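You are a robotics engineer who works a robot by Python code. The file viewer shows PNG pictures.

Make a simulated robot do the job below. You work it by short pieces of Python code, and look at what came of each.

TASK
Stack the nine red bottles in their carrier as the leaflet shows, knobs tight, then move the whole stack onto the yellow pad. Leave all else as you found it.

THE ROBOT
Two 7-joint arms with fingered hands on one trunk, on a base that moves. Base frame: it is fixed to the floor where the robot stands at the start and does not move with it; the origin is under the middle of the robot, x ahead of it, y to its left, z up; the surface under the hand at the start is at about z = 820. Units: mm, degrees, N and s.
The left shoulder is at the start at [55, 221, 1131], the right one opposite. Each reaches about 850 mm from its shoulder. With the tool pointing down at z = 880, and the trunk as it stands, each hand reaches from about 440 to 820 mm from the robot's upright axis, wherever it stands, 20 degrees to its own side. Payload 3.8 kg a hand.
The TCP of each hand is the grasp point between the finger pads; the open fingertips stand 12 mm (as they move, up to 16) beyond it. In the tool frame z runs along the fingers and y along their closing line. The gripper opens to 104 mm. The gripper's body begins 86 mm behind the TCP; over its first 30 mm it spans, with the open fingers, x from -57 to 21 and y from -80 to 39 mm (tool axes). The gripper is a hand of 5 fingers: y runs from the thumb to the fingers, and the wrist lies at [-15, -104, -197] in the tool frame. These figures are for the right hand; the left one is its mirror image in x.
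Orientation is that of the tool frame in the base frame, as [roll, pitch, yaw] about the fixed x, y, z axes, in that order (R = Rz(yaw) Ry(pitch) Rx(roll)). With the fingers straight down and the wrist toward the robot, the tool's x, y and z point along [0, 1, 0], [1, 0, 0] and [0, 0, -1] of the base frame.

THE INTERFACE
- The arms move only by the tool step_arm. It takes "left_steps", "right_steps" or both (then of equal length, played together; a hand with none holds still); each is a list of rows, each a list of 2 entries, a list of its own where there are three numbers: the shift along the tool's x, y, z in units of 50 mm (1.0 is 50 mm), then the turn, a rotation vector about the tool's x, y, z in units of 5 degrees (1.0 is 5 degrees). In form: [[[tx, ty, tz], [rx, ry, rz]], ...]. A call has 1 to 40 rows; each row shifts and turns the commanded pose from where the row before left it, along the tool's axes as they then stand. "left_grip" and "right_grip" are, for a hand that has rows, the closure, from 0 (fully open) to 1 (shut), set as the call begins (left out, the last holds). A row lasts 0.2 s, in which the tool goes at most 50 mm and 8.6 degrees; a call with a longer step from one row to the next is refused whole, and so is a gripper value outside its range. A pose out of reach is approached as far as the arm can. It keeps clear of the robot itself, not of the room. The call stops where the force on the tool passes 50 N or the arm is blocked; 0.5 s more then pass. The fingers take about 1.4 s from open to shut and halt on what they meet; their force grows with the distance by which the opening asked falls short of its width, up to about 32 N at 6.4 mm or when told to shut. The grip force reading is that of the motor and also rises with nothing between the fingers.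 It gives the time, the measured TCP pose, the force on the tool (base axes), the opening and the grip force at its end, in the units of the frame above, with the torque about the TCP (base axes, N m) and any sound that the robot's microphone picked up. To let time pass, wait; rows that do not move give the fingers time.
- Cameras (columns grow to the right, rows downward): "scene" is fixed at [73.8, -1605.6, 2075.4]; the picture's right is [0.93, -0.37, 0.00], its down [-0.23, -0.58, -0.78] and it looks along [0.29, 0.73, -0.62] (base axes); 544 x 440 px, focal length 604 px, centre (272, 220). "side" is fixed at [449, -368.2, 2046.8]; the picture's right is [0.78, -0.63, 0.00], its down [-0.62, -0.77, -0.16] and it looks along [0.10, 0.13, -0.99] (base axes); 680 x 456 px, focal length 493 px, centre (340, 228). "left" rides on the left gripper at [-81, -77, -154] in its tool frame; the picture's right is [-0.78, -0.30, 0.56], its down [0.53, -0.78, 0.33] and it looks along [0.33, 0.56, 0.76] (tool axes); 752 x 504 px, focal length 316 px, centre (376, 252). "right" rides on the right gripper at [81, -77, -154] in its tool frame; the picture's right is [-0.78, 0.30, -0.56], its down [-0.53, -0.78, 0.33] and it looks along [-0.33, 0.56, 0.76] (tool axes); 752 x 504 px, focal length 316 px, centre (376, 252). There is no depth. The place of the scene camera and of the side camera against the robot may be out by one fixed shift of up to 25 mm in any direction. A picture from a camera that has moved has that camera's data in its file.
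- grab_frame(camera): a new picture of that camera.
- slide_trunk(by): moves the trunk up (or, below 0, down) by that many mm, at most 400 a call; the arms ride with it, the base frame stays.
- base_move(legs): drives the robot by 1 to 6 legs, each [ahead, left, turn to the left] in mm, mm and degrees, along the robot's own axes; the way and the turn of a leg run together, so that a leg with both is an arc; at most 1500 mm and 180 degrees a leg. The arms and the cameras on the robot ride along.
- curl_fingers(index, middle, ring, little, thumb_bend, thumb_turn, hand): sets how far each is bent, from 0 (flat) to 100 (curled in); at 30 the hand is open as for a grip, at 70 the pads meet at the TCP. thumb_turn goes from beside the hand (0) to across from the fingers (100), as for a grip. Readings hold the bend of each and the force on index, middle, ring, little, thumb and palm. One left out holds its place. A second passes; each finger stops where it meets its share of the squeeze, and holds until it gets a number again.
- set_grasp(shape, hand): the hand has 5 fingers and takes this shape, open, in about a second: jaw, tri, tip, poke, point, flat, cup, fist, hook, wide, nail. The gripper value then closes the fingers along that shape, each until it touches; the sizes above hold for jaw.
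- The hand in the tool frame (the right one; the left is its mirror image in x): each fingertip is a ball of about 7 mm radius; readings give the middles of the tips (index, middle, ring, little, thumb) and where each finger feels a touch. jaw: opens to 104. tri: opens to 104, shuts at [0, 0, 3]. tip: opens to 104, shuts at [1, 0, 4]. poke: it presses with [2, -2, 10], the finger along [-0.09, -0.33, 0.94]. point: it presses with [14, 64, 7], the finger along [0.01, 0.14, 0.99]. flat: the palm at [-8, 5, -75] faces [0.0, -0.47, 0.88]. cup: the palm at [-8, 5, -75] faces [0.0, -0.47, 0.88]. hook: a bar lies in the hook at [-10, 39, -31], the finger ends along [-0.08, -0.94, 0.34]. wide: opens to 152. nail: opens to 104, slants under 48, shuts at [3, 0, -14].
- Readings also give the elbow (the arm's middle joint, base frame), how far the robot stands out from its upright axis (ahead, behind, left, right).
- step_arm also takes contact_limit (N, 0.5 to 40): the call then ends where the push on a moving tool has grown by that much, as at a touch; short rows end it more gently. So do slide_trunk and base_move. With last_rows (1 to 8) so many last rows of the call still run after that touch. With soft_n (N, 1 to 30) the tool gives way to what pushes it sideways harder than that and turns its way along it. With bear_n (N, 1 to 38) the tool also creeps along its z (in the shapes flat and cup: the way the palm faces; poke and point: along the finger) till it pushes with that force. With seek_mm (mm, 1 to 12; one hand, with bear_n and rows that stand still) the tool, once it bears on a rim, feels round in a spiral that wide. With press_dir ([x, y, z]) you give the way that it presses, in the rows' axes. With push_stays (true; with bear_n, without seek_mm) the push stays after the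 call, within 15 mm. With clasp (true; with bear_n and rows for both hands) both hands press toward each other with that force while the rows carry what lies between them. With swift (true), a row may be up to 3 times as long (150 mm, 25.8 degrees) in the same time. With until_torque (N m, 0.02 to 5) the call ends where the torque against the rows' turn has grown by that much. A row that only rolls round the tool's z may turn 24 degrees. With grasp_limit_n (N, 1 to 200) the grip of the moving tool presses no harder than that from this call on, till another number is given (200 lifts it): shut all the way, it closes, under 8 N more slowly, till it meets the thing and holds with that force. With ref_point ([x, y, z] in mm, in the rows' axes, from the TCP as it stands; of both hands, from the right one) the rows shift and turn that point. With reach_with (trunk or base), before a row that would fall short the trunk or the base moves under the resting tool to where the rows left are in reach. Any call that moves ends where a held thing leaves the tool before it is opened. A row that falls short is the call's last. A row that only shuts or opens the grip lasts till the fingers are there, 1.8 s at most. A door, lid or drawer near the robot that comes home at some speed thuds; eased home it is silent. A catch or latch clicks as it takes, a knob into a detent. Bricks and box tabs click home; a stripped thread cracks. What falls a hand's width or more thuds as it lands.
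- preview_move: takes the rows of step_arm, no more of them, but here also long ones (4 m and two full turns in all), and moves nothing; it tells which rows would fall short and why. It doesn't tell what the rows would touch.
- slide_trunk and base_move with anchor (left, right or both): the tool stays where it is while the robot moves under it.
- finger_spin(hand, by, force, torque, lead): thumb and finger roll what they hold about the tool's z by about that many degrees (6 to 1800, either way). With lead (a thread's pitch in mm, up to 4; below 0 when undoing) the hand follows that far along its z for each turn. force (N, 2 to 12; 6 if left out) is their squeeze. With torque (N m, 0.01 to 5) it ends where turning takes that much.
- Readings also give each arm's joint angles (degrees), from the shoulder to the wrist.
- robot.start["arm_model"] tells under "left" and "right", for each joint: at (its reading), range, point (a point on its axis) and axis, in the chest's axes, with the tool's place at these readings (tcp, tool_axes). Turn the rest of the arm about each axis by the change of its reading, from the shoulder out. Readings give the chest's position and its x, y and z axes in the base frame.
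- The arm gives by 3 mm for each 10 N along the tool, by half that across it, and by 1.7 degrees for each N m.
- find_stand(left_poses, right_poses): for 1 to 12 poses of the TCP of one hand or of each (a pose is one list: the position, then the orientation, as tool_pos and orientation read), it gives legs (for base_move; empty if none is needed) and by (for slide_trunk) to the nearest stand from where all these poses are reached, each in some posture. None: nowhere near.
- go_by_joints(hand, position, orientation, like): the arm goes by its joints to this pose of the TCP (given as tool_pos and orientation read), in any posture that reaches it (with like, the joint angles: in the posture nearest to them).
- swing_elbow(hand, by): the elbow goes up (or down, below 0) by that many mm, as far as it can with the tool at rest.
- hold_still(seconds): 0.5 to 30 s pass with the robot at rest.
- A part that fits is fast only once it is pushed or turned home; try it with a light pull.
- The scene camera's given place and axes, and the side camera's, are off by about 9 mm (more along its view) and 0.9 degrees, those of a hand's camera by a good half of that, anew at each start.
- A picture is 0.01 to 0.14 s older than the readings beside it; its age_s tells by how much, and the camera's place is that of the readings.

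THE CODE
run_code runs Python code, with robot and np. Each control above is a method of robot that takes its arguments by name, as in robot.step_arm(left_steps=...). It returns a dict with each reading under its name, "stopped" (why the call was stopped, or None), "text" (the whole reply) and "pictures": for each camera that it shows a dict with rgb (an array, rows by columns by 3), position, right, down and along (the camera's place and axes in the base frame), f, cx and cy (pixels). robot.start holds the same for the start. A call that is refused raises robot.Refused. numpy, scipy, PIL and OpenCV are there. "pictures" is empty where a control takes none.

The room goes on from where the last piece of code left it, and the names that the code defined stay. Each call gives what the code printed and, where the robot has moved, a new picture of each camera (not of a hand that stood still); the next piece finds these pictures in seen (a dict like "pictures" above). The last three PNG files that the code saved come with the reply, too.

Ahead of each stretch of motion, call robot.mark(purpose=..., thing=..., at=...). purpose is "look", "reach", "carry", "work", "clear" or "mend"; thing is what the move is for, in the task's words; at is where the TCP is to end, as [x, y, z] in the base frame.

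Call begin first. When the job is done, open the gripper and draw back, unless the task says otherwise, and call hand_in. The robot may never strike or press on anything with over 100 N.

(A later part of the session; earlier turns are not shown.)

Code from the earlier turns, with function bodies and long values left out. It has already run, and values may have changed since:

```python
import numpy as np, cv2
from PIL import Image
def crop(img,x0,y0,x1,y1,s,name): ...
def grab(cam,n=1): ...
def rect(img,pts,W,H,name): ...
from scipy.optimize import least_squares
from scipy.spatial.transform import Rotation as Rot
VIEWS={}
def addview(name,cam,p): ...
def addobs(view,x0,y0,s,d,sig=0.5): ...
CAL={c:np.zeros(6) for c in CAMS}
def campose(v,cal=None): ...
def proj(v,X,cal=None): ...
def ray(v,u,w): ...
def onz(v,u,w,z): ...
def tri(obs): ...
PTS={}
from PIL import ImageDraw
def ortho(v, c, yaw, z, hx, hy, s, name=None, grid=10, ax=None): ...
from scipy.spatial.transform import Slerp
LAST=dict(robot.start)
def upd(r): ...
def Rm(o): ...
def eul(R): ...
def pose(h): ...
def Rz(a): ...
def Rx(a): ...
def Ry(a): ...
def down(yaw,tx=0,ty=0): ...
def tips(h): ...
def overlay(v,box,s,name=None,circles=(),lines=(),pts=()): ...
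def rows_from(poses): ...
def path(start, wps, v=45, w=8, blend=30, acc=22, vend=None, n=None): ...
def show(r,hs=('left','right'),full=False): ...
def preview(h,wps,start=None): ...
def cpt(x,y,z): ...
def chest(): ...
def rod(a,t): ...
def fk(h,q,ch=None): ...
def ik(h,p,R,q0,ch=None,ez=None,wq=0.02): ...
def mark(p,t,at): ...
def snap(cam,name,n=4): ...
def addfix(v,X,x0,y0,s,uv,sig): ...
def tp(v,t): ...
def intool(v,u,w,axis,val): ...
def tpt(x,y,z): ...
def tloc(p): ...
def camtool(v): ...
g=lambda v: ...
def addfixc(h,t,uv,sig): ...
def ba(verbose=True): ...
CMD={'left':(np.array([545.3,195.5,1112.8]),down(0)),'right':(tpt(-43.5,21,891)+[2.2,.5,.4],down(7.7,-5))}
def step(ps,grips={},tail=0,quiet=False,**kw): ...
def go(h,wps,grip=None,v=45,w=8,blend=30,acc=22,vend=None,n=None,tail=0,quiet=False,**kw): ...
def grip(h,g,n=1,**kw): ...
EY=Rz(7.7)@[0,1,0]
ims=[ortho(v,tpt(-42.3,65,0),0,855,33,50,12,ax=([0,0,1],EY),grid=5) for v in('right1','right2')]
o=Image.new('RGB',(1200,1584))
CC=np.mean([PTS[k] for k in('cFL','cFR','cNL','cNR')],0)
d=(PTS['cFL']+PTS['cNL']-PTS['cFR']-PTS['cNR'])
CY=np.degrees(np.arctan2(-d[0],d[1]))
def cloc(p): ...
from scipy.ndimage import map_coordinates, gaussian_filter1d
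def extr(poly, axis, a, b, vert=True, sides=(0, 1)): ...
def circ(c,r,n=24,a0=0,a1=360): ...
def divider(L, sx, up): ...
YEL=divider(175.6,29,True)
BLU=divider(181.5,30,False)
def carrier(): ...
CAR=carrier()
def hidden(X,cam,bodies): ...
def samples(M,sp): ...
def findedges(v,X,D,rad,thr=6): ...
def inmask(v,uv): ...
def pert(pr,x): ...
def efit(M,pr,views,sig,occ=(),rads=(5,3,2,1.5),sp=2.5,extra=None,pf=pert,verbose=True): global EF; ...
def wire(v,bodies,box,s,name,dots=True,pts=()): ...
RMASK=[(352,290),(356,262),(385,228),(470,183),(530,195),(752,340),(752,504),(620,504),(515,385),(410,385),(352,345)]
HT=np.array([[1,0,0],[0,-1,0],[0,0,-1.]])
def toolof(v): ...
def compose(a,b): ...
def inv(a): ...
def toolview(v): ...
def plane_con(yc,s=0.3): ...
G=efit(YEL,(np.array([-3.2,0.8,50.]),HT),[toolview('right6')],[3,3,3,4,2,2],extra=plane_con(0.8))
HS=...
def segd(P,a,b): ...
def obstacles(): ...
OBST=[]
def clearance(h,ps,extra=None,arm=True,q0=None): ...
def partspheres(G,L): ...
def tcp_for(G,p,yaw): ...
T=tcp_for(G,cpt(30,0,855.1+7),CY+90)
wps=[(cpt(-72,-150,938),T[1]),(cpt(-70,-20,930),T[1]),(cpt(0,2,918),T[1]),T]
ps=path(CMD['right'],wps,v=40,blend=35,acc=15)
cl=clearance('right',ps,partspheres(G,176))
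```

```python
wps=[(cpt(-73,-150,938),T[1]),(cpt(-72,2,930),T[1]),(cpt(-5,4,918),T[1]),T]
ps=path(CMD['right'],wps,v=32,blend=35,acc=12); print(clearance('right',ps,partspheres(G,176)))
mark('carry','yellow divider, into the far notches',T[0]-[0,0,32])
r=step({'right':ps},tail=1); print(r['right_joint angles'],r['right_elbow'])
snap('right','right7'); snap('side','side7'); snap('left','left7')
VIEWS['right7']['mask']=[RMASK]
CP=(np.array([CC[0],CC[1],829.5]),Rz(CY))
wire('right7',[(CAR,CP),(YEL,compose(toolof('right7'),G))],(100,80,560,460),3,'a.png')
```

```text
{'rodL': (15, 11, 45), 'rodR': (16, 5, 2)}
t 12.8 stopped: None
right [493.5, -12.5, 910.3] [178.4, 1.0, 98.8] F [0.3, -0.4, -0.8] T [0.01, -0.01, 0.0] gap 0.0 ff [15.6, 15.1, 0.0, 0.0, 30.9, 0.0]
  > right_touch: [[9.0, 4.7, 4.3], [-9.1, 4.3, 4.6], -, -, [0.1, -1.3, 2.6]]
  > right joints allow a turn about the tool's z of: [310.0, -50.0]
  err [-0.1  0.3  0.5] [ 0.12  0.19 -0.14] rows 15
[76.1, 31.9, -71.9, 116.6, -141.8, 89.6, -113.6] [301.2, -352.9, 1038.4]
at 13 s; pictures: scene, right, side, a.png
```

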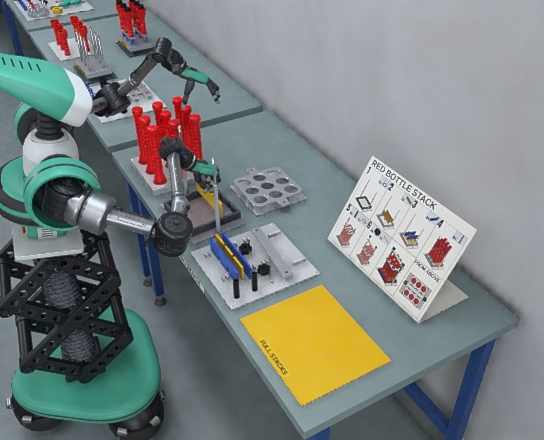

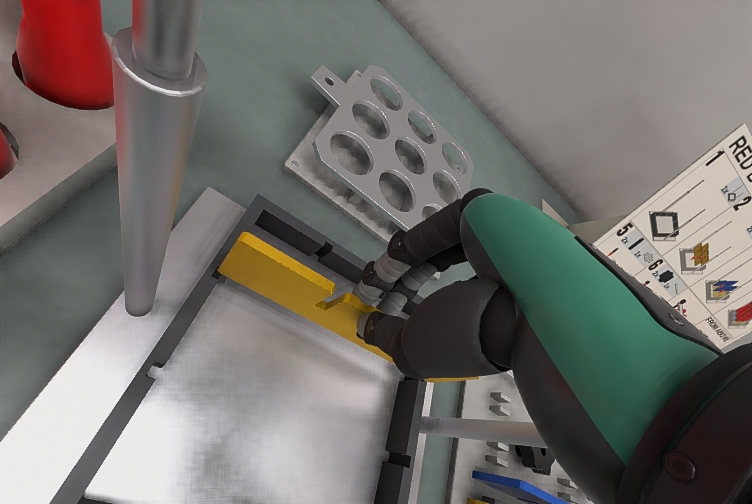

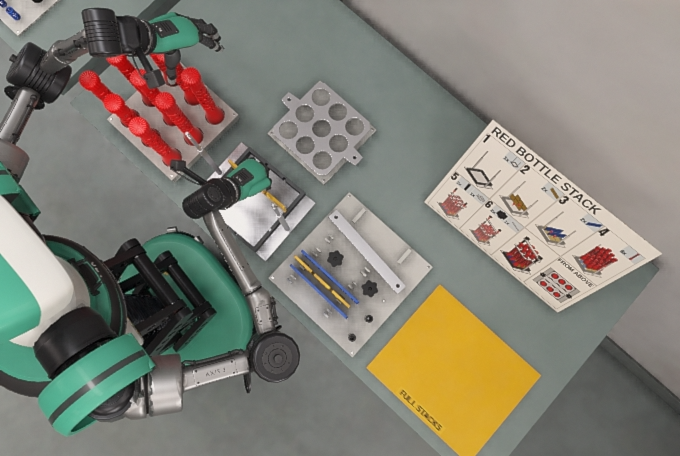

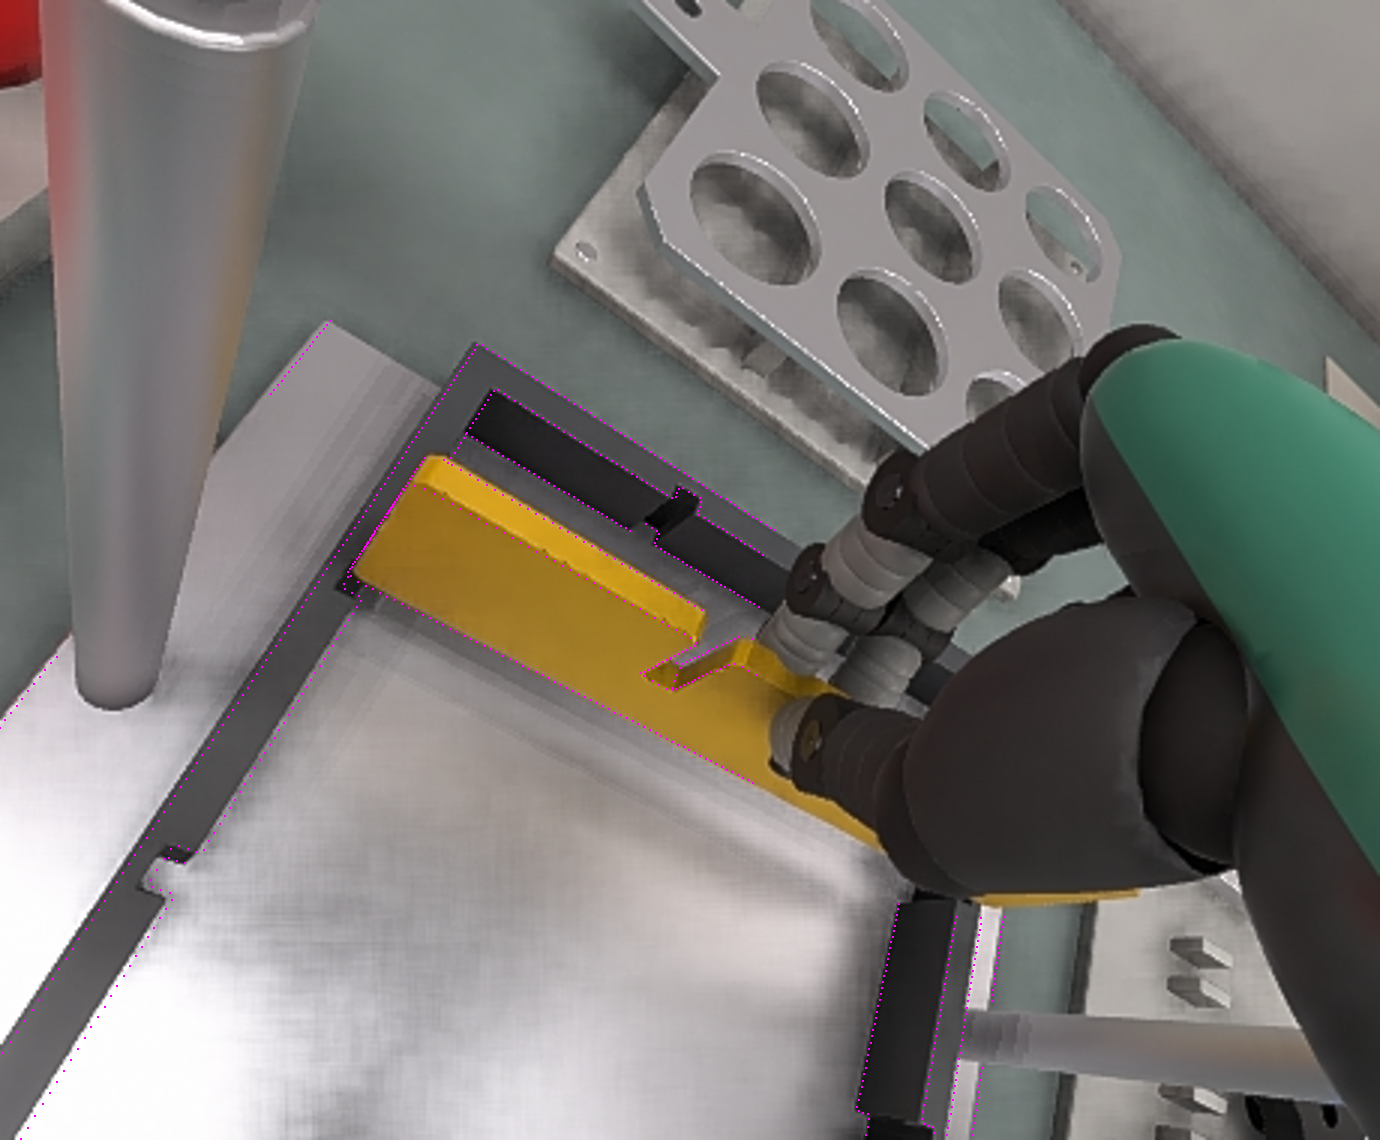

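```python
RMASK=[(352,290),(356,262),(385,228),(470,183),(530,195),(752,340),(752,504),(620,504),(513,372),(480,377.5),(420,380),(398,372),(388,355),(353,340)]
VIEWS['right7']['mask']=[RMASK]
def rel(v,M,G0,yc=None,CM=None,box=None,name='a.png',s=4,gs=[2,2,2,2,2,2],occ=()):
    tv=toolview(v); C0=compose(inv(toolof(v)),CP); CM=CM or CAR
    G1=efit(M,G0,[tv],gs,extra=plane_con(yc) if yc is not None else None,rads=(3,2,1.5),occ=[(CM,C0)])
    C1=efit(CM,C0,[tv],[2,2,2,.4,.4,.4],occ=[(M,G1)],rads=(4,2.5,1.5))
    D=compose(inv(C1),G1); print('G',G1[0],eul(G1[1]@HT)); print('part in carrier',D[0],eul(D[1]))
    if box: wire(tv,[(CM,C1),(M,G1)],box,s,name)
    return G1,C1,D
G,C1,D=rel('right7',YEL,G,1.2,box=(130,180,500,480))
print('ends',[(D[0]+D[1]@[x,0,0]).round(2) for x in(88,-88)])
W=compose(toolof('right7'),C1); print(W[0]-CP[0],eul(W[1]))
Dw=compose(CP,D)
wire('side7',[(CAR,CP),(YEL,Dw)],(190,135,320,265),8,'b.png')
wire('left7',[(CAR,CP),(YEL,Dw)],(552,180,752,420),4,'c.png')
```

```text
fit [-0.53 -0.27 -0.02  0.28 -0.4   0.72] n 183 med px 0.14 sd [0.1  0.1  0.32 0.11 0.17 0.07]
fit [ 0.85 -0.19  0.07 -0.29 -0.14 -0.14] n 410 med px 0.2 sd [0.03 0.11 0.09 0.11 0.06 0.03]
G [-2.74 -1.79 47.74] [ 2.03  0.8  -0.87]
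part in carrier [29.04 -0.28 33.59] [ 0.58  0.16 89.05]
ends [array([30.5 , 87.71, 33.35]), array([ 27.57, -88.27,  33.83])]
[-0.32  0.81 -0.09] [-0.15 -0.28 10.71]
at 13 s; pictures: a.png, b.png, c.png
```

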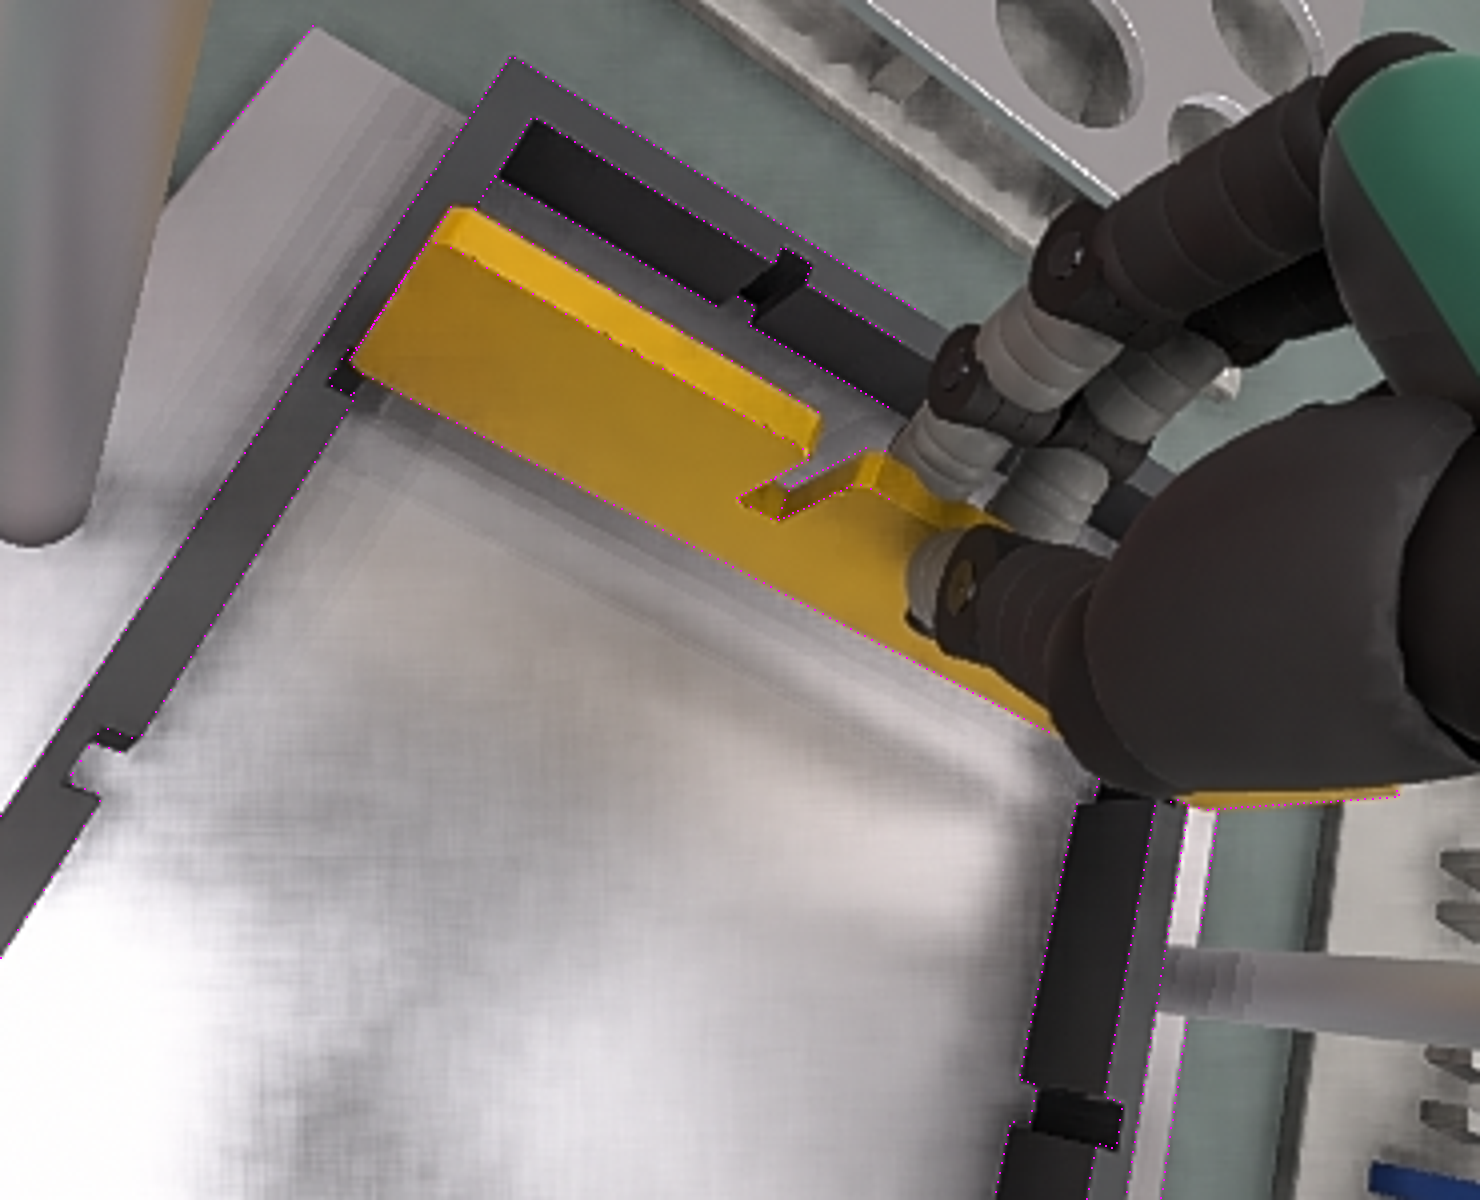

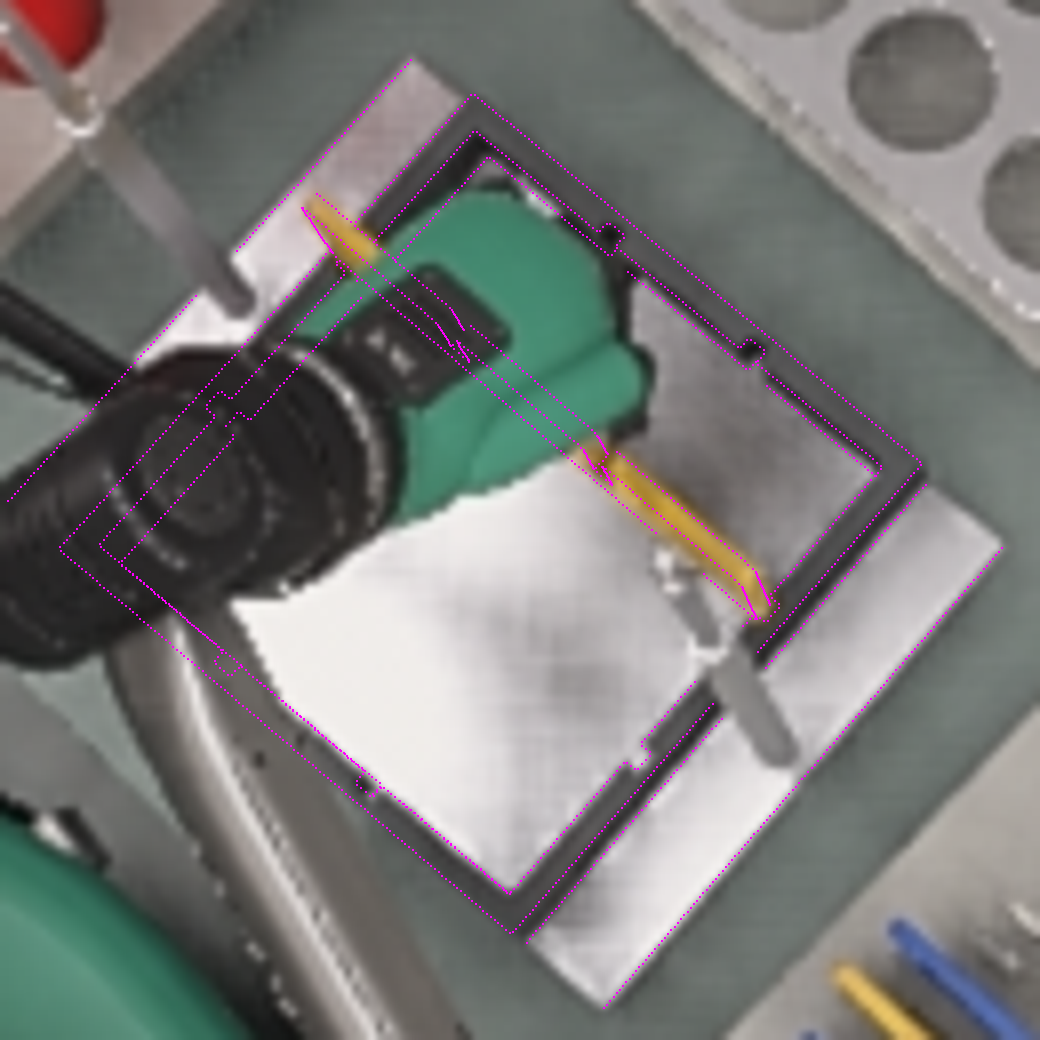

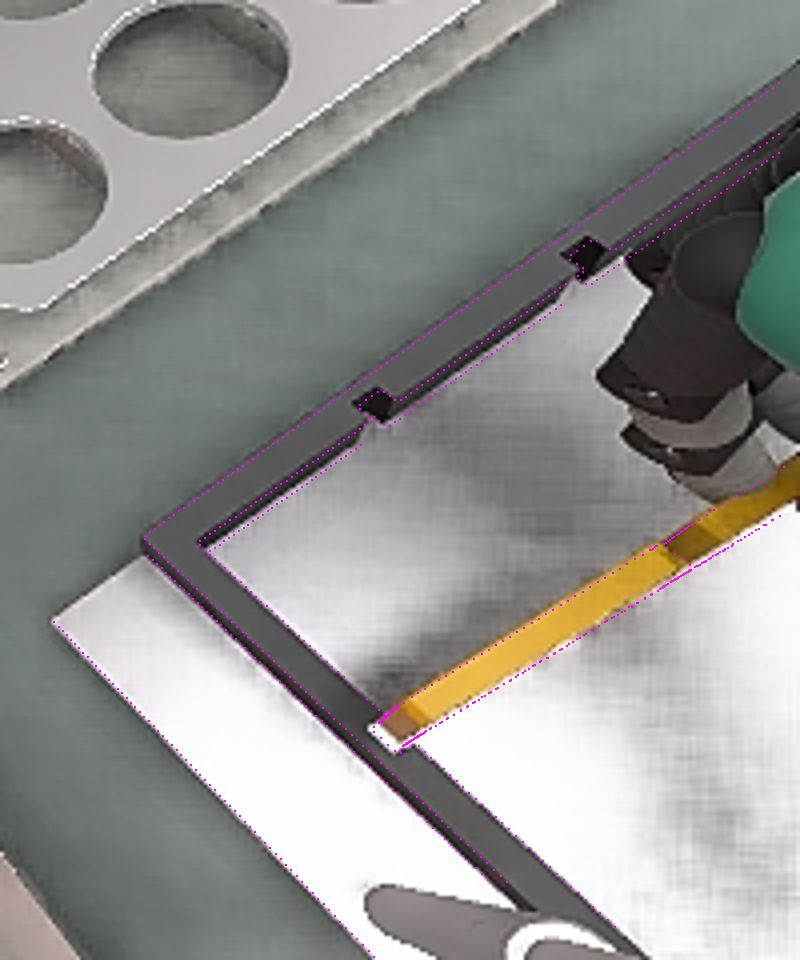

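```python
def anchor(v,CM=None,occ=(),sig=(1.5,1.5,1.5,.25,.25,.25),ref=None,rads=(4,2.5,1.5)):
    CM=CM or CAR; ref=ref or CP
    C1=efit(CM,ref,[v],sig,occ=occ,rads=rads,verbose=False)
    A=compose(ref,inv(C1)); V=VIEWS[v]; c=V.get('corr',np.zeros(6))
    pos0=V['pos']+V['R']@CAL[V['cam']][:3]; pos=A[0]+A[1]@(pos0+c[:3])
    V['corr']=np.concatenate([pos-pos0,np.degrees(Rot.from_matrix(A[1]@Rot.from_rotvec(np.radians(c[3:])).as_matrix()).as_rotvec())])
    print(v,'seen off by',(C1[0]-ref[0]).round(2),np.degrees(Rot.from_matrix(C1[1]@ref[1].T).as_rotvec()).round(2),'n',sum(len(d[1]) for d in EF))
VIEWS['left7']['mask']=[[(700,262),(712,228),(752,195),(752,312),(725,308)],[(640,395),(752,425),(752,470),(640,420)]]
VIEWS['side7']['mask']=[[(190,165),(235,168),(250,155),(272,162),(273,192),(222,212),(255,262),(190,265)]]
for v in('right7','left7','side7'): anchor(v,occ=[(YEL,Dw)])
def inC(Dw): D=compose(inv(CP),Dw); return D
for vs in(['right7','left7'],['right7','side7'],['right7','left7','side7']):
    D2=efit(YEL,Dw,vs,[2]*6,occ=[(CAR,CP)],rads=(2.5,1.5)); D=inC(D2); print(vs,D[0],eul(D[1]),[(D[0]+D[1]@[x,0,0]).round(2) for x in(88,-88)])
```

```text
right7 seen off by [-0.3   0.82 -0.09] [-0.1  -0.28  0.14] n 408
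left7 seen off by [0.99 0.48 1.55] [0.14 0.06 0.2 ] n 342
side7 seen off by [ 0.23 -0.46  1.93] [ 0.01 -0.2  -0.  ] n 557
fit [-0.16  0.07  0.42  0.15 -0.19  0.03] n 329 med px 0.14 sd [0.05 0.08 0.17 0.14 0.08 0.04]
['right7', 'left7'] [28.9  -0.18 34.01] [ 0.36  0.04 89.08] [array([30.31, 87.8 , 33.95]), array([ 27.48, -88.17,  34.07])]
fit [-0.18  0.05  0.48  0.13 -0.12  0.07] n 297 med px 0.16 sd [0.1  0.09 0.28 0.16 0.1  0.06]
['right7', 'side7'] [28.87 -0.2  34.07] [ 0.44  0.05 89.12] [array([30.22, 87.79, 33.99]), array([ 27.52, -88.19,  34.14])]
fit [-0.14  0.07  0.4   0.16 -0.19  0.05] n 445 med px 0.18 sd [0.05 0.08 0.17 0.14 0.08 0.04]
['right7', 'left7', 'side7'] [28.92 -0.18 33.99] [ 0.36  0.03 89.09] [array([30.31, 87.8 , 33.94]), array([ 27.52, -88.17,  34.03])]
at 13 s; pictures: none, as the robot has not moved
```

```python
def corr_to(h,Dw,target):
    # commanded pose that takes the part from Dw (seen) to target
    A=compose(target,inv(Dw)); return compose(A,CMD[h])
def cpose(x,y,z,yaw): return compose(CP,(np.array([x,y,z],float),Rz(yaw)))
T=corr_to('right',D2,cpose(30,0,27.6,90))
r=go('right',[T],v=4,acc=3,tail=1)
def look(n,M,Dw0,cams=('right','left','side'),masks={},occ=(),CM=None):
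    vs=[]
    for c in cams:
        v=snap(c,f'{c}{n}',3); VIEWS[v]['mask']=masks.get(c,[RMASK] if c=='right' else []); anchor(v,CM,occ=[(M,Dw0)]+list(occ)); vs.append(v)
    Dw=efit(M,Dw0,vs,[2]*6,occ=[(CAR,CP)]+list(occ),rads=(3,2,1.5)); D=inC(Dw)
    print(D[0],eul(D[1]),'ends',[(D[0]+D[1]@[x,0,0]).round(2) for x in(88,-88)]); return Dw
MK={'left':VIEWS['left7']['mask'],'side':VIEWS['side7']['mask']}
Dw=look(8,YEL,cpose(30,0,27.6,90),masks=MK)
```

```text
t 13.8 stopped: None
right [495.7, -9.5, 903.5] [177.9, 1.2, 99.6] F [0.1, -0.4, -1.1] T [0.0, 0.0, 0.0] gap 0.0 ff [15.2, 15.7, 0.0, 0.1, 30.8, 0.1]
  > right_touch: [[8.9, 3.6, 4.4], [-7.8, 3.9, 4.2], -, -, [0.3, -2.3, 3.6]]
  > right joints allow a turn about the tool's z of: [300.0, -50.0]
  err [1.4 3.  0.1] [-0.09  0.02 -0.24] rows 4
right8 seen off by [ 1.27  0.36 -0.66] [ 0.01 -0.28  0.2 ] n 391
left8 seen off by [0.99 0.42 1.38] [0.14 0.07 0.2 ] n 343
side8 seen off by [ 0.29 -0.49  2.02] [ 0.1  -0.16 -0.05] n 555
fit [ 1.58  0.3   0.08 -0.4  -0.1  -0.13] n 421 med px 0.19 sd [0.07 0.09 0.19 0.16 0.09 0.04]
[31.6   0.01 27.68] [-0.03  0.41 89.87] ends [array([31.8 , 88.01, 27.05]), array([ 31.41, -87.99,  28.31])]
at 14 s; pictures: scene, right, side
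```

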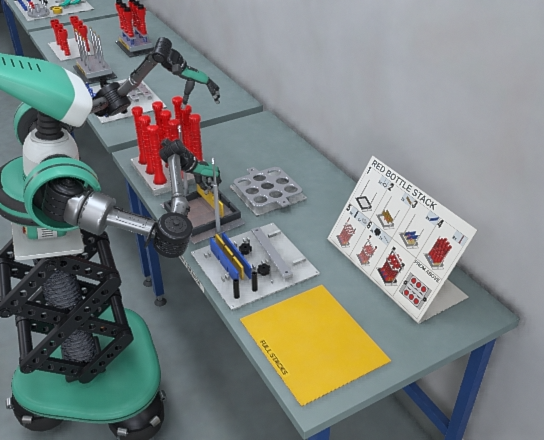

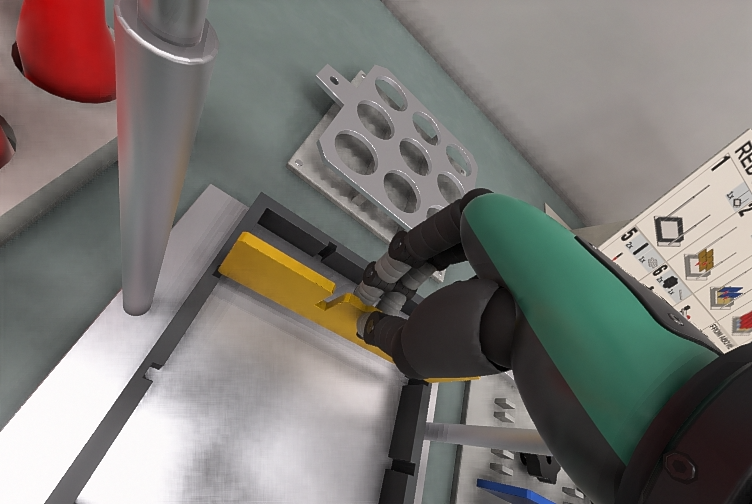

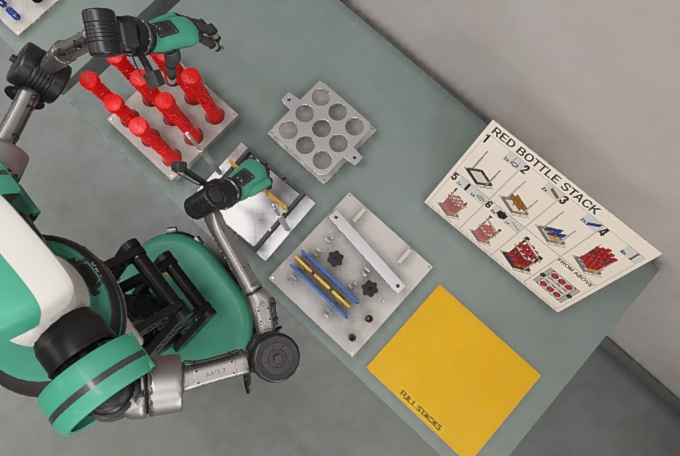

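```python
def lower(h,T,dzs,grip=None,**kw):
    ps=[CMD[h]]+[(T[0]-[0,0,z],T[1]) for z in dzs]
    return step({h:ps},{h:grip},**kw)
T=corr_to('right',Dw,cpose(30.1,0,27.7,90))
r=lower('right',T,[0,0.3,1,2,3,4,5.5,8,12,16,20,23,25,26.5,27.7,28.5],contact_limit=3)
def carried(h,Dw,before): return compose(compose(CMD[h],inv(before)),Dw)
Dw=look(9,YEL,cpose(30,0,27.7-(T[0][2]-pose('right')[0][2]),90),masks=MK)
```

```text
t 17.9 stopped: stopped in row 16 (right hand): the force on the tool changed by as much as was asked; the commanded pose now lies on the row's line, as far along as the tool got
right [492.8, -11.8, 877.3] [178.2, 0.7, 100.0] F [-0.2, -0.4, 2.0] T [0.0, 0.03, -0.01] gap 0.0 ff [15.3, 15.5, 0.0, 0.1, 31.1, 0.0]
  > right_touch: [[8.6, 4.6, 3.9], [-7.5, 3.9, 3.5], -, -, [0.0, -2.8, 3.0]]
  > right joints allow a turn about the tool's z of: [300.0, -50.0]
  > stopped in row 16 (right hand): the force on the tool changed by as much as was asked; the commanded pose now lies on the row's line, as far along as the tool got
  err [-0.1  1.3  2.3] [-0.05  0.3   0.03] rows 16
right9 seen off by [ 1.33  0.69 -0.29] [-0.07 -0.43  0.03] n 373
left9 seen off by [1.   0.38 1.34] [0.12 0.03 0.19] n 335
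side9 seen off by [ 0.25 -0.46  1.81] [ 0.02 -0.2   0.01] n 552
fit [-0.29 -0.24 -1.37  0.05  0.53  0.25] n 387 med px 0.21 sd [0.08 0.14 0.23 0.2  0.09 0.05]
[29.67 -0.18  0.14] [ 0.52 -0.15 90.25] ends [array([29.28, 87.82,  0.37]), array([ 30.06, -88.18,  -0.08])]
at 18 s; pictures: scene, right, side
```

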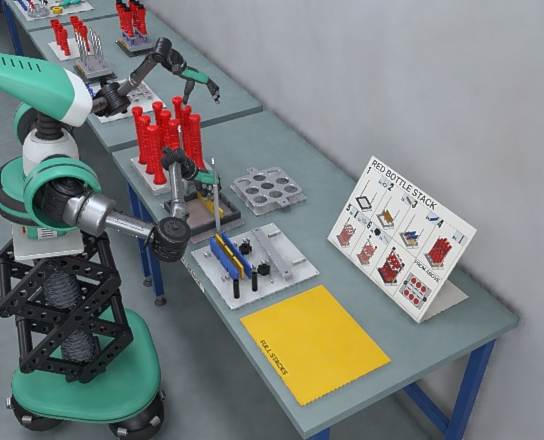

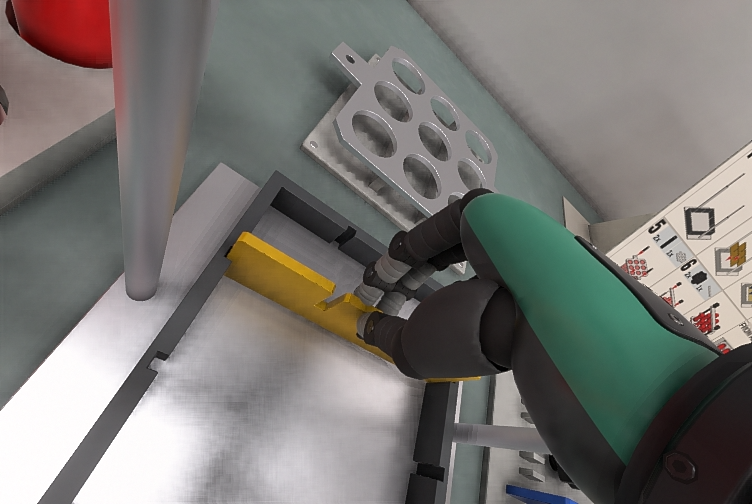

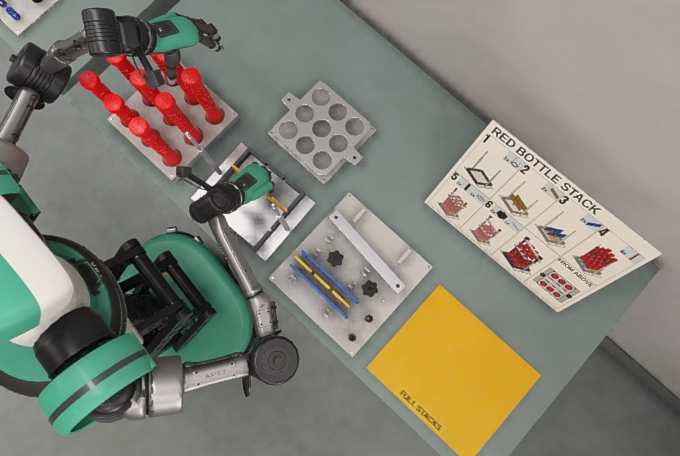

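```python
import re
def step(ps,grips={},tail=0,quiet=False,**kw):
    a={}
    for h in ps:
        a[h+'_steps']=rows_from(ps[h])+[[[0,0,0],[0,0,0]]]*tail
        if grips.get(h) is not None: a[h+'_grip']=float(grips[h])
    r=upd(robot.step_arm(**a,**kw))
    if not quiet:
        print('t',r['clock'],'stopped:',r['stopped'])
        for l in r['text'].split('\n'):
            if not l.startswith(('clock','left_','right_','trunk travel','robot x','stands out','chest ','stopped','left joints','right joints')): print('  >',l)
    for h in ps:
        P=ps[h]; e=pose(h)[0]-P[-1][0]
        if not quiet: print(h,r[h+'_tool_pos'],r[h+'_orientation'],'F',r[h+'_ft_force'],'T',r[h+'_torque'],'gap',r[h+'_finger_gap'],'ff',r[h+'_finger forces'],'err',e.round(1),'rows',len(P)-1,'q',np.round(r[h+'_joint angles']).astype(int))
        if r['stopped'] is None and not any(k in kw for k in('bear_n','soft_n')): CMD[h]=P[-1]
        else:
            m=re.search(r'row (\d+)',str(r['stopped']))
            if m and "row's line" in r['stopped']:
                k=min(int(m.group(1)),len(P)-1); a0,a1=P[k-1],P[k]; d=a1[0]-a0[0]
                if np.linalg.norm(d)>1e-6:
                    u=(pose(h)[0]-a0[0])@d/(d@d); CMD[h]=(a0[0]+d*u,Slerp([0,1],Rot.from_matrix([a0[1],a1[1]]))(np.clip(u,0,1)).as_matrix())
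                else: CMD[h]=(a0[0],pose(h)[1])
            else: CMD[h]=pose(h)
    return r
def go(h,wps,grip=None,v=45,w=8,blend=30,acc=22,vend=None,n=None,tail=0,pre=0,quiet=False,check=True,extra=None,**kw):
    ps=[CMD[h]]*pre+path(CMD[h],wps,v,w,blend,acc,vend,n)
    if check:
        cl=clearance(h,ps,extra); 
        if not quiet: print('clear',cl)
        assert all(k=='ik' or x[0]>4 for k,x in cl.items()),cl
    return step({h:ps},{h:grip},tail,quiet,**kw)
CMD['right']=(T[0]-[0,0,27.7],T[1])
PLACED=[(YEL,cpose(30,0,0,90))]
def tpose(x,y,z=830): return (tpt(x,y,z),Rz(97.7))
TRAY={'B1':(BLU,tpose(-16.6,8.5)),'Y2':(YEL,tpose(5.8,18.6)),'B2':(BLU,tpose(26.6,12.5))}
mark('clear','yellow divider',CMD['right'][0]+[0,0,30])
r=go('right',[CMD['right'][0]+[0,0,30]],grip=0.89,pre=1,acc=15)
mark('reach','far blue divider (in the way of the second yellow one)',tpt(26.6,12.5,877))
r=go('right',[(cpt(-72,0,930),down(9)),(cpt(-73,-165,935),down(8)),(tpt(15,14,925),down(7.7)),(tpt(26.6,12.5,893),down(7.7))],v=40,blend=35,acc=15,tail=1)
snap('right','right10'); VIEWS['right10']['mask']=[RMASK]
wire('right10',list(TRAY.values()),(160,130,520,450),4,'a.png',pts=list(PTS.values()))
```

```text
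clear {'rodL': (23, 0, 13), 'rodR': (54, 0, 7)}
t 19.8 stopped: None
right [491.9, -11.5, 906.1] [178.0, 0.6, 100.1] F [-0.3, -0.7, -0.3] T [0.0, -0.03, 0.01] gap 13.6 ff [0.0, 0.0, 0.0, 0.1, 0.0, 0.1] err [-1.   1.6  0.3] rows 4 q [  76   33  -72  117 -142   88 -114]
clear {'rodL': (26, 0, 13), 'rodR': (15, 6, 2)}
t 23.0 stopped: None
right [490.3, -290.7, 891.4] [-179.8, -0.2, 97.7] F [-0.7, 0.0, -0.9] T [0.01, 0.02, -0.02] gap 13.6 ff [0.0, 0.0, 0.1, 0.0, 0.1, 0.0] err [-0.4  2.3 -1.6] rows 13 q [  64   82  -60  123 -119   57 -141]
at 23 s; pictures: scene, right, side, a.png
```

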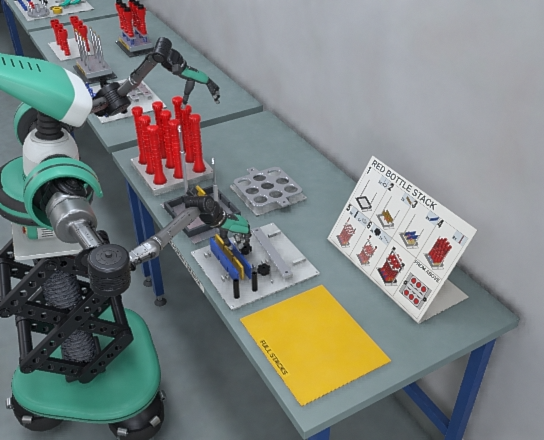

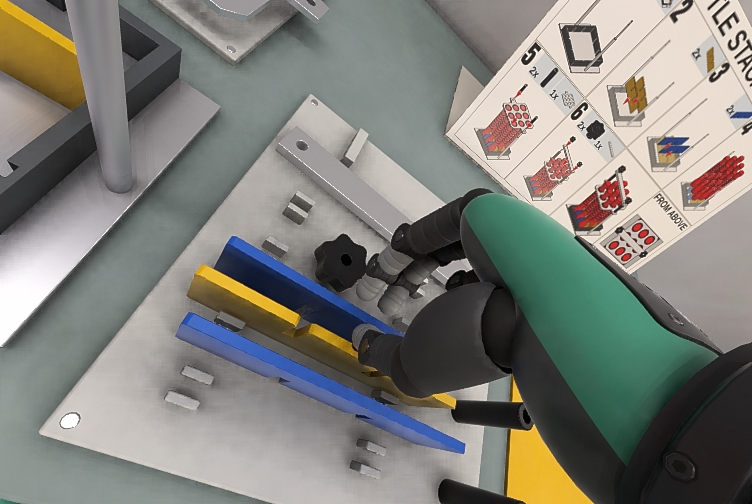

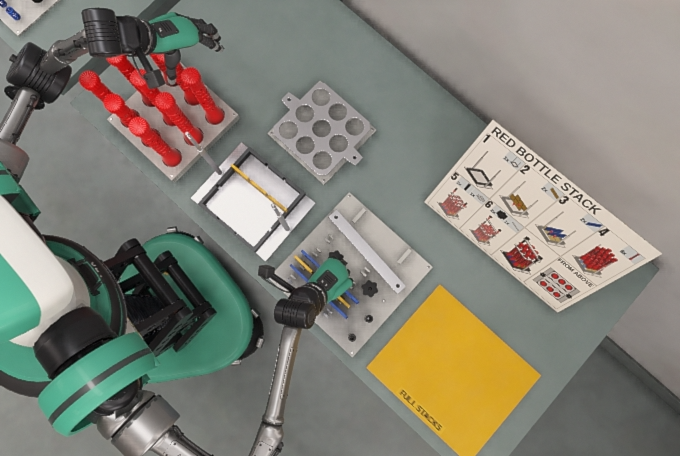

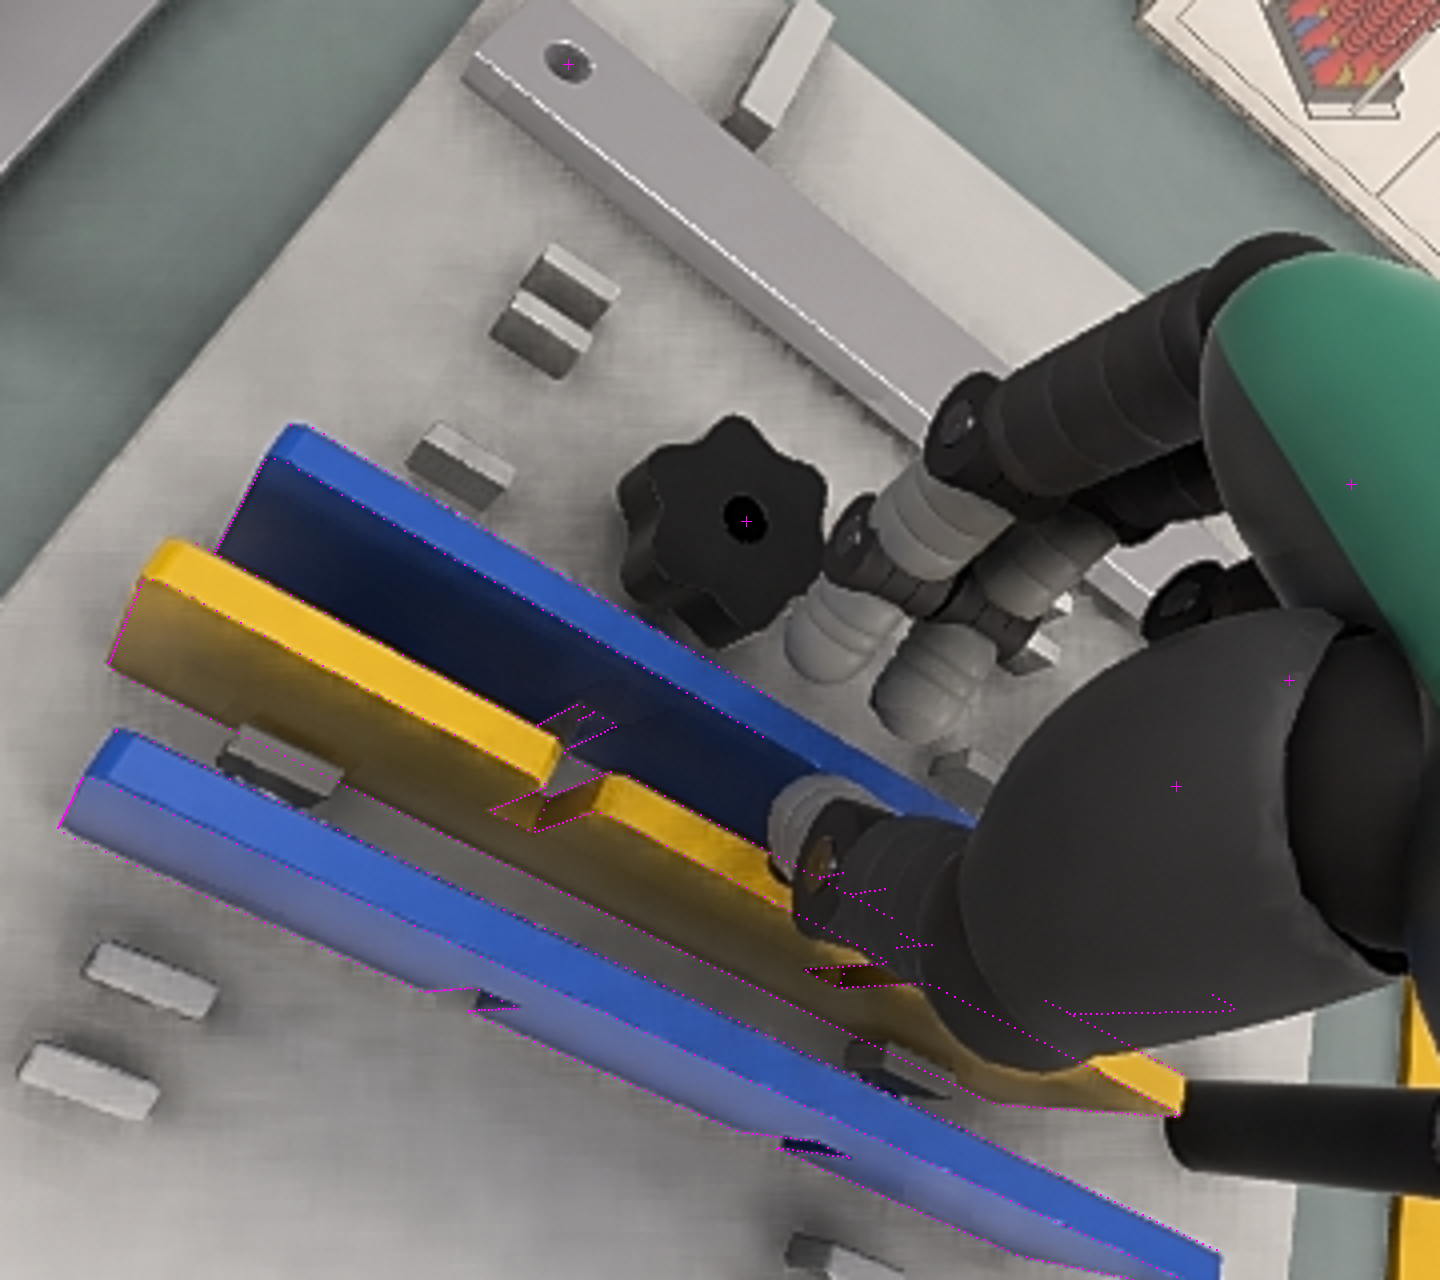

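```python
def merge(items):
    E=[];B=[]
    for M,(p,R) in items:
        E+=[(p+R@a,p+R@b) for a,b in M['E']]; B+=[(p+R@np.array(a,float),p+R@np.array(b,float)) for a,b in M['B']]
    return dict(E=E,B=B)
TF=(tpt(0,0,830),Rz(7.7))
def traymodel(keys): return merge([(TRAY[k][0],compose(inv(TF),TRAY[k][1])) for k in keys])
RMASK2=[(350,290),(356,255),(385,222),(470,183),(530,195),(752,340),(752,504),(620,504),(513,374),(418,400),(395,385),(385,368),(350,350)]
VIEWS['right10']['mask']=[RMASK2]
anchor('right10',traymodel(TRAY),ref=TF)
tt=toolof('right10'); print(tloc(tt[0]),eul(tt[1]),tloc(CMD['right'][0]))
for k in TRAY:
    o=efit(TRAY[k][0],TRAY[k][1],['right10'],[2,2,.05,.05,.05,1],occ=[TRAY[j] for j in TRAY if j!=k],rads=(2,1.5),verbose=False); print(k,tloc(o[0]),eul(o[1])); TRAY[k]=(TRAY[k][0],o)
off=CMD['right'][0]-tt[0]
T=(tpt(27.3,tloc(TRAY['B2'][1][0])[1],879.5)+off,down(7.7))
r=go('right',[T],grip=0.93,v=4,acc=3,pre=1,contact_limit=4)
print(r['right_fingertips'])
snap('right','right11'); VIEWS['right11']['mask']=[RMASK2]
wire('right11',list(TRAY.values()),(160,160,480,450),3,'a.png')
```

```text
right10 seen off by [ 0.12  0.18 -0.06] [-0.06 -0.26 -0.06] n 584
[ 26.41  15.32 890.99] [-179.64   -0.25   97.9 ] [ 26.6  12.5 893. ]
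B1 [-16.58   8.36 830.  ] [-0.02  0.02 97.65]
Y2 [  5.75  18.82 830.01] [ 0.01 -0.02 97.75]
B2 [ 26.85  12.51 829.99] [-0.01  0.   97.84]
clear {}
t 24.8 stopped: stopped in row 5 (right hand): the force on the tool changed by as much as was asked; the commanded pose now lies on the row's line, as far along as the tool got
right [490.7, -293.8, 889.3] [-180.0, -0.1, 97.7] F [0.7, -0.8, 4.1] T [-0.09, -0.05, -0.03] gap 5.4 ff [0.1, 3.6, 0.0, 0.1, 0.1, 0.0] err [-1.2  1.9  7.8] rows 5 q [  63   82  -60  122 -119   57 -141]
[[9.0, 10.2, 3.8], [-8.0, 12.2, 4.1], [-24.6, -7.2, -55.3], [-35.1, -7.5, -61.5], [0.3, -11.2, 3.0]]
at 25 s; pictures: scene, right, side, a.png
```

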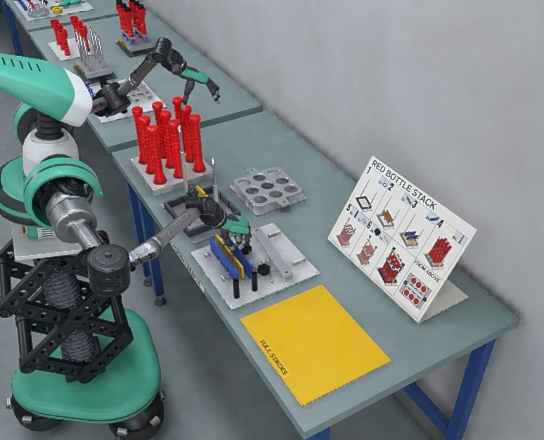

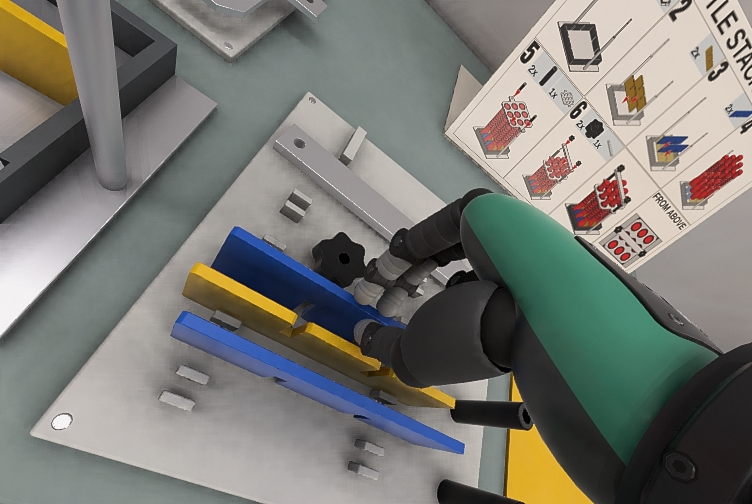

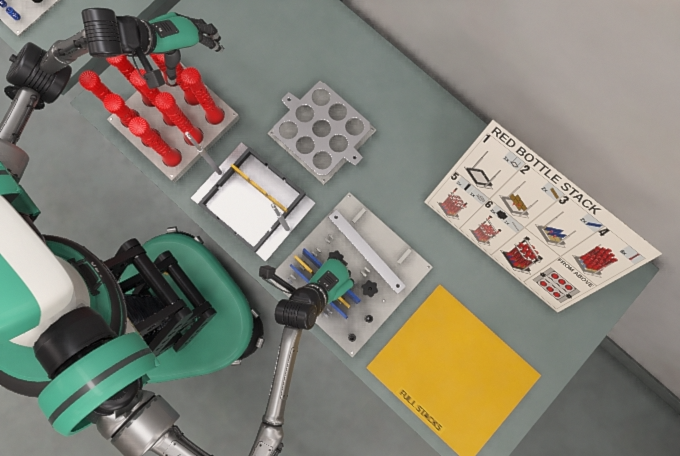

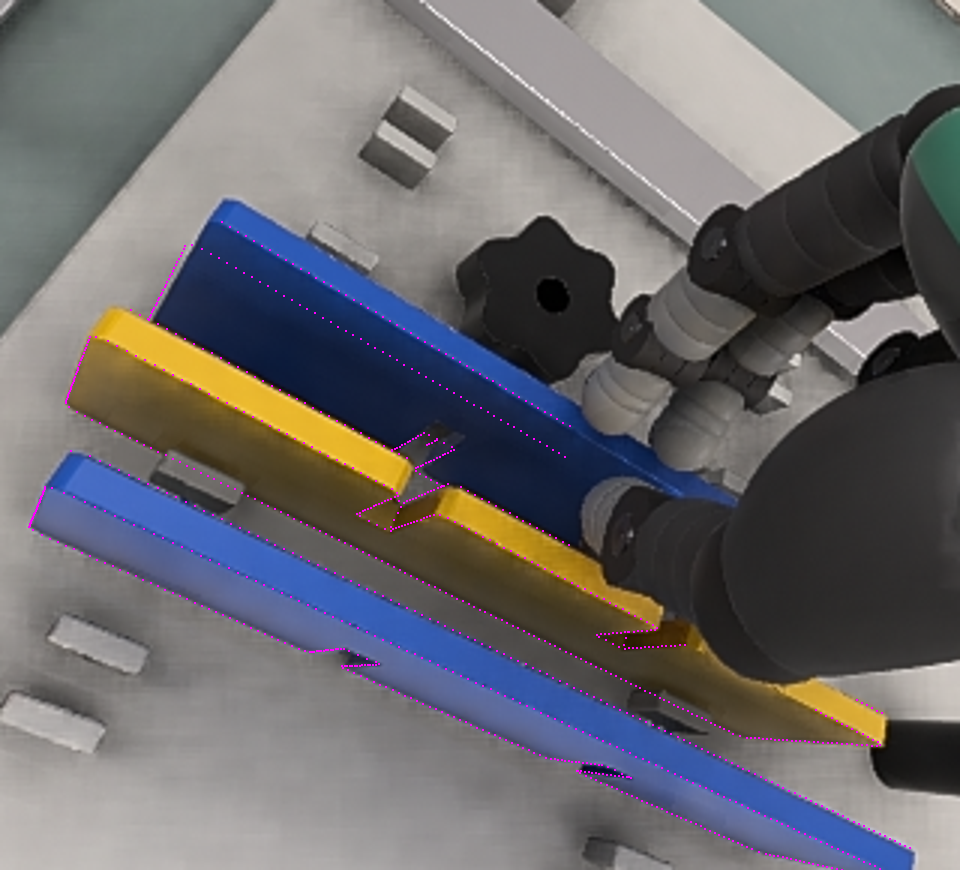

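```python
print([l for l in LAST['text'].split('\n') if 'touch' in l], LAST.get('right_touch'))
anchor('right11',traymodel(['B1','Y2']),ref=TF)
tt=toolof('right11'); print(tloc(tt[0]),eul(tt[1]),tloc(CMD['right'][0]))
p,R=TRAY['B2'][1]; g0=(p+[0,0,.3],R@Rx(6.5))
o=efit(BLU,g0,['right11'],[1,1,.3,3,3,1],occ=[TRAY['Y2'],TRAY['B1']],rads=(4,2,1.5)); print(tloc(o[0]),eul(Rz(-97.7)@o[1]),'top',tloc(o[0]+o[1]@[0,3,50]),tloc(o[0]+o[1]@[0,-3,50]))
print([tloc(tt[0]+tt[1]@np.array(t)) for t in np.array(LAST['right_fingertips'])[[0,1,4]]])
wire('right11',[TRAY['Y2'],TRAY['B1'],(BLU,o)],(200,210,440,390),5,'a.png')
```

```text
['right_touch: [-, [-9.1, 9.4, 11.3], -, -, -]'] [None, [-9.1, 9.4, 11.3], None, None, None]
right11 seen off by [-0.05 -0.05  0.14] [-0.07 -0.19 -0.01] n 487
[ 27.1   13.06 889.3 ] [-179.8    -0.14   97.85] [ 26.88  11.61 889.36]
fit [-0.31 -0.78  0.11 -0.18  0.21 -0.15] n 98 med px 0.12 sd [0.31 0.15 0.28 0.35 0.43 0.22]
[ 26.43  11.79 830.4 ] [ 6.73  0.15 -0.01] top [ 29.31  11.91 880.41] [ 35.27  11.91 879.7 ]
[array([ 37.26,  22.09, 885.48]), array([ 39.3 ,   5.1 , 885.13]), array([ 15.89,  13.33, 886.33])]
at 25 s; pictures: a.png
```

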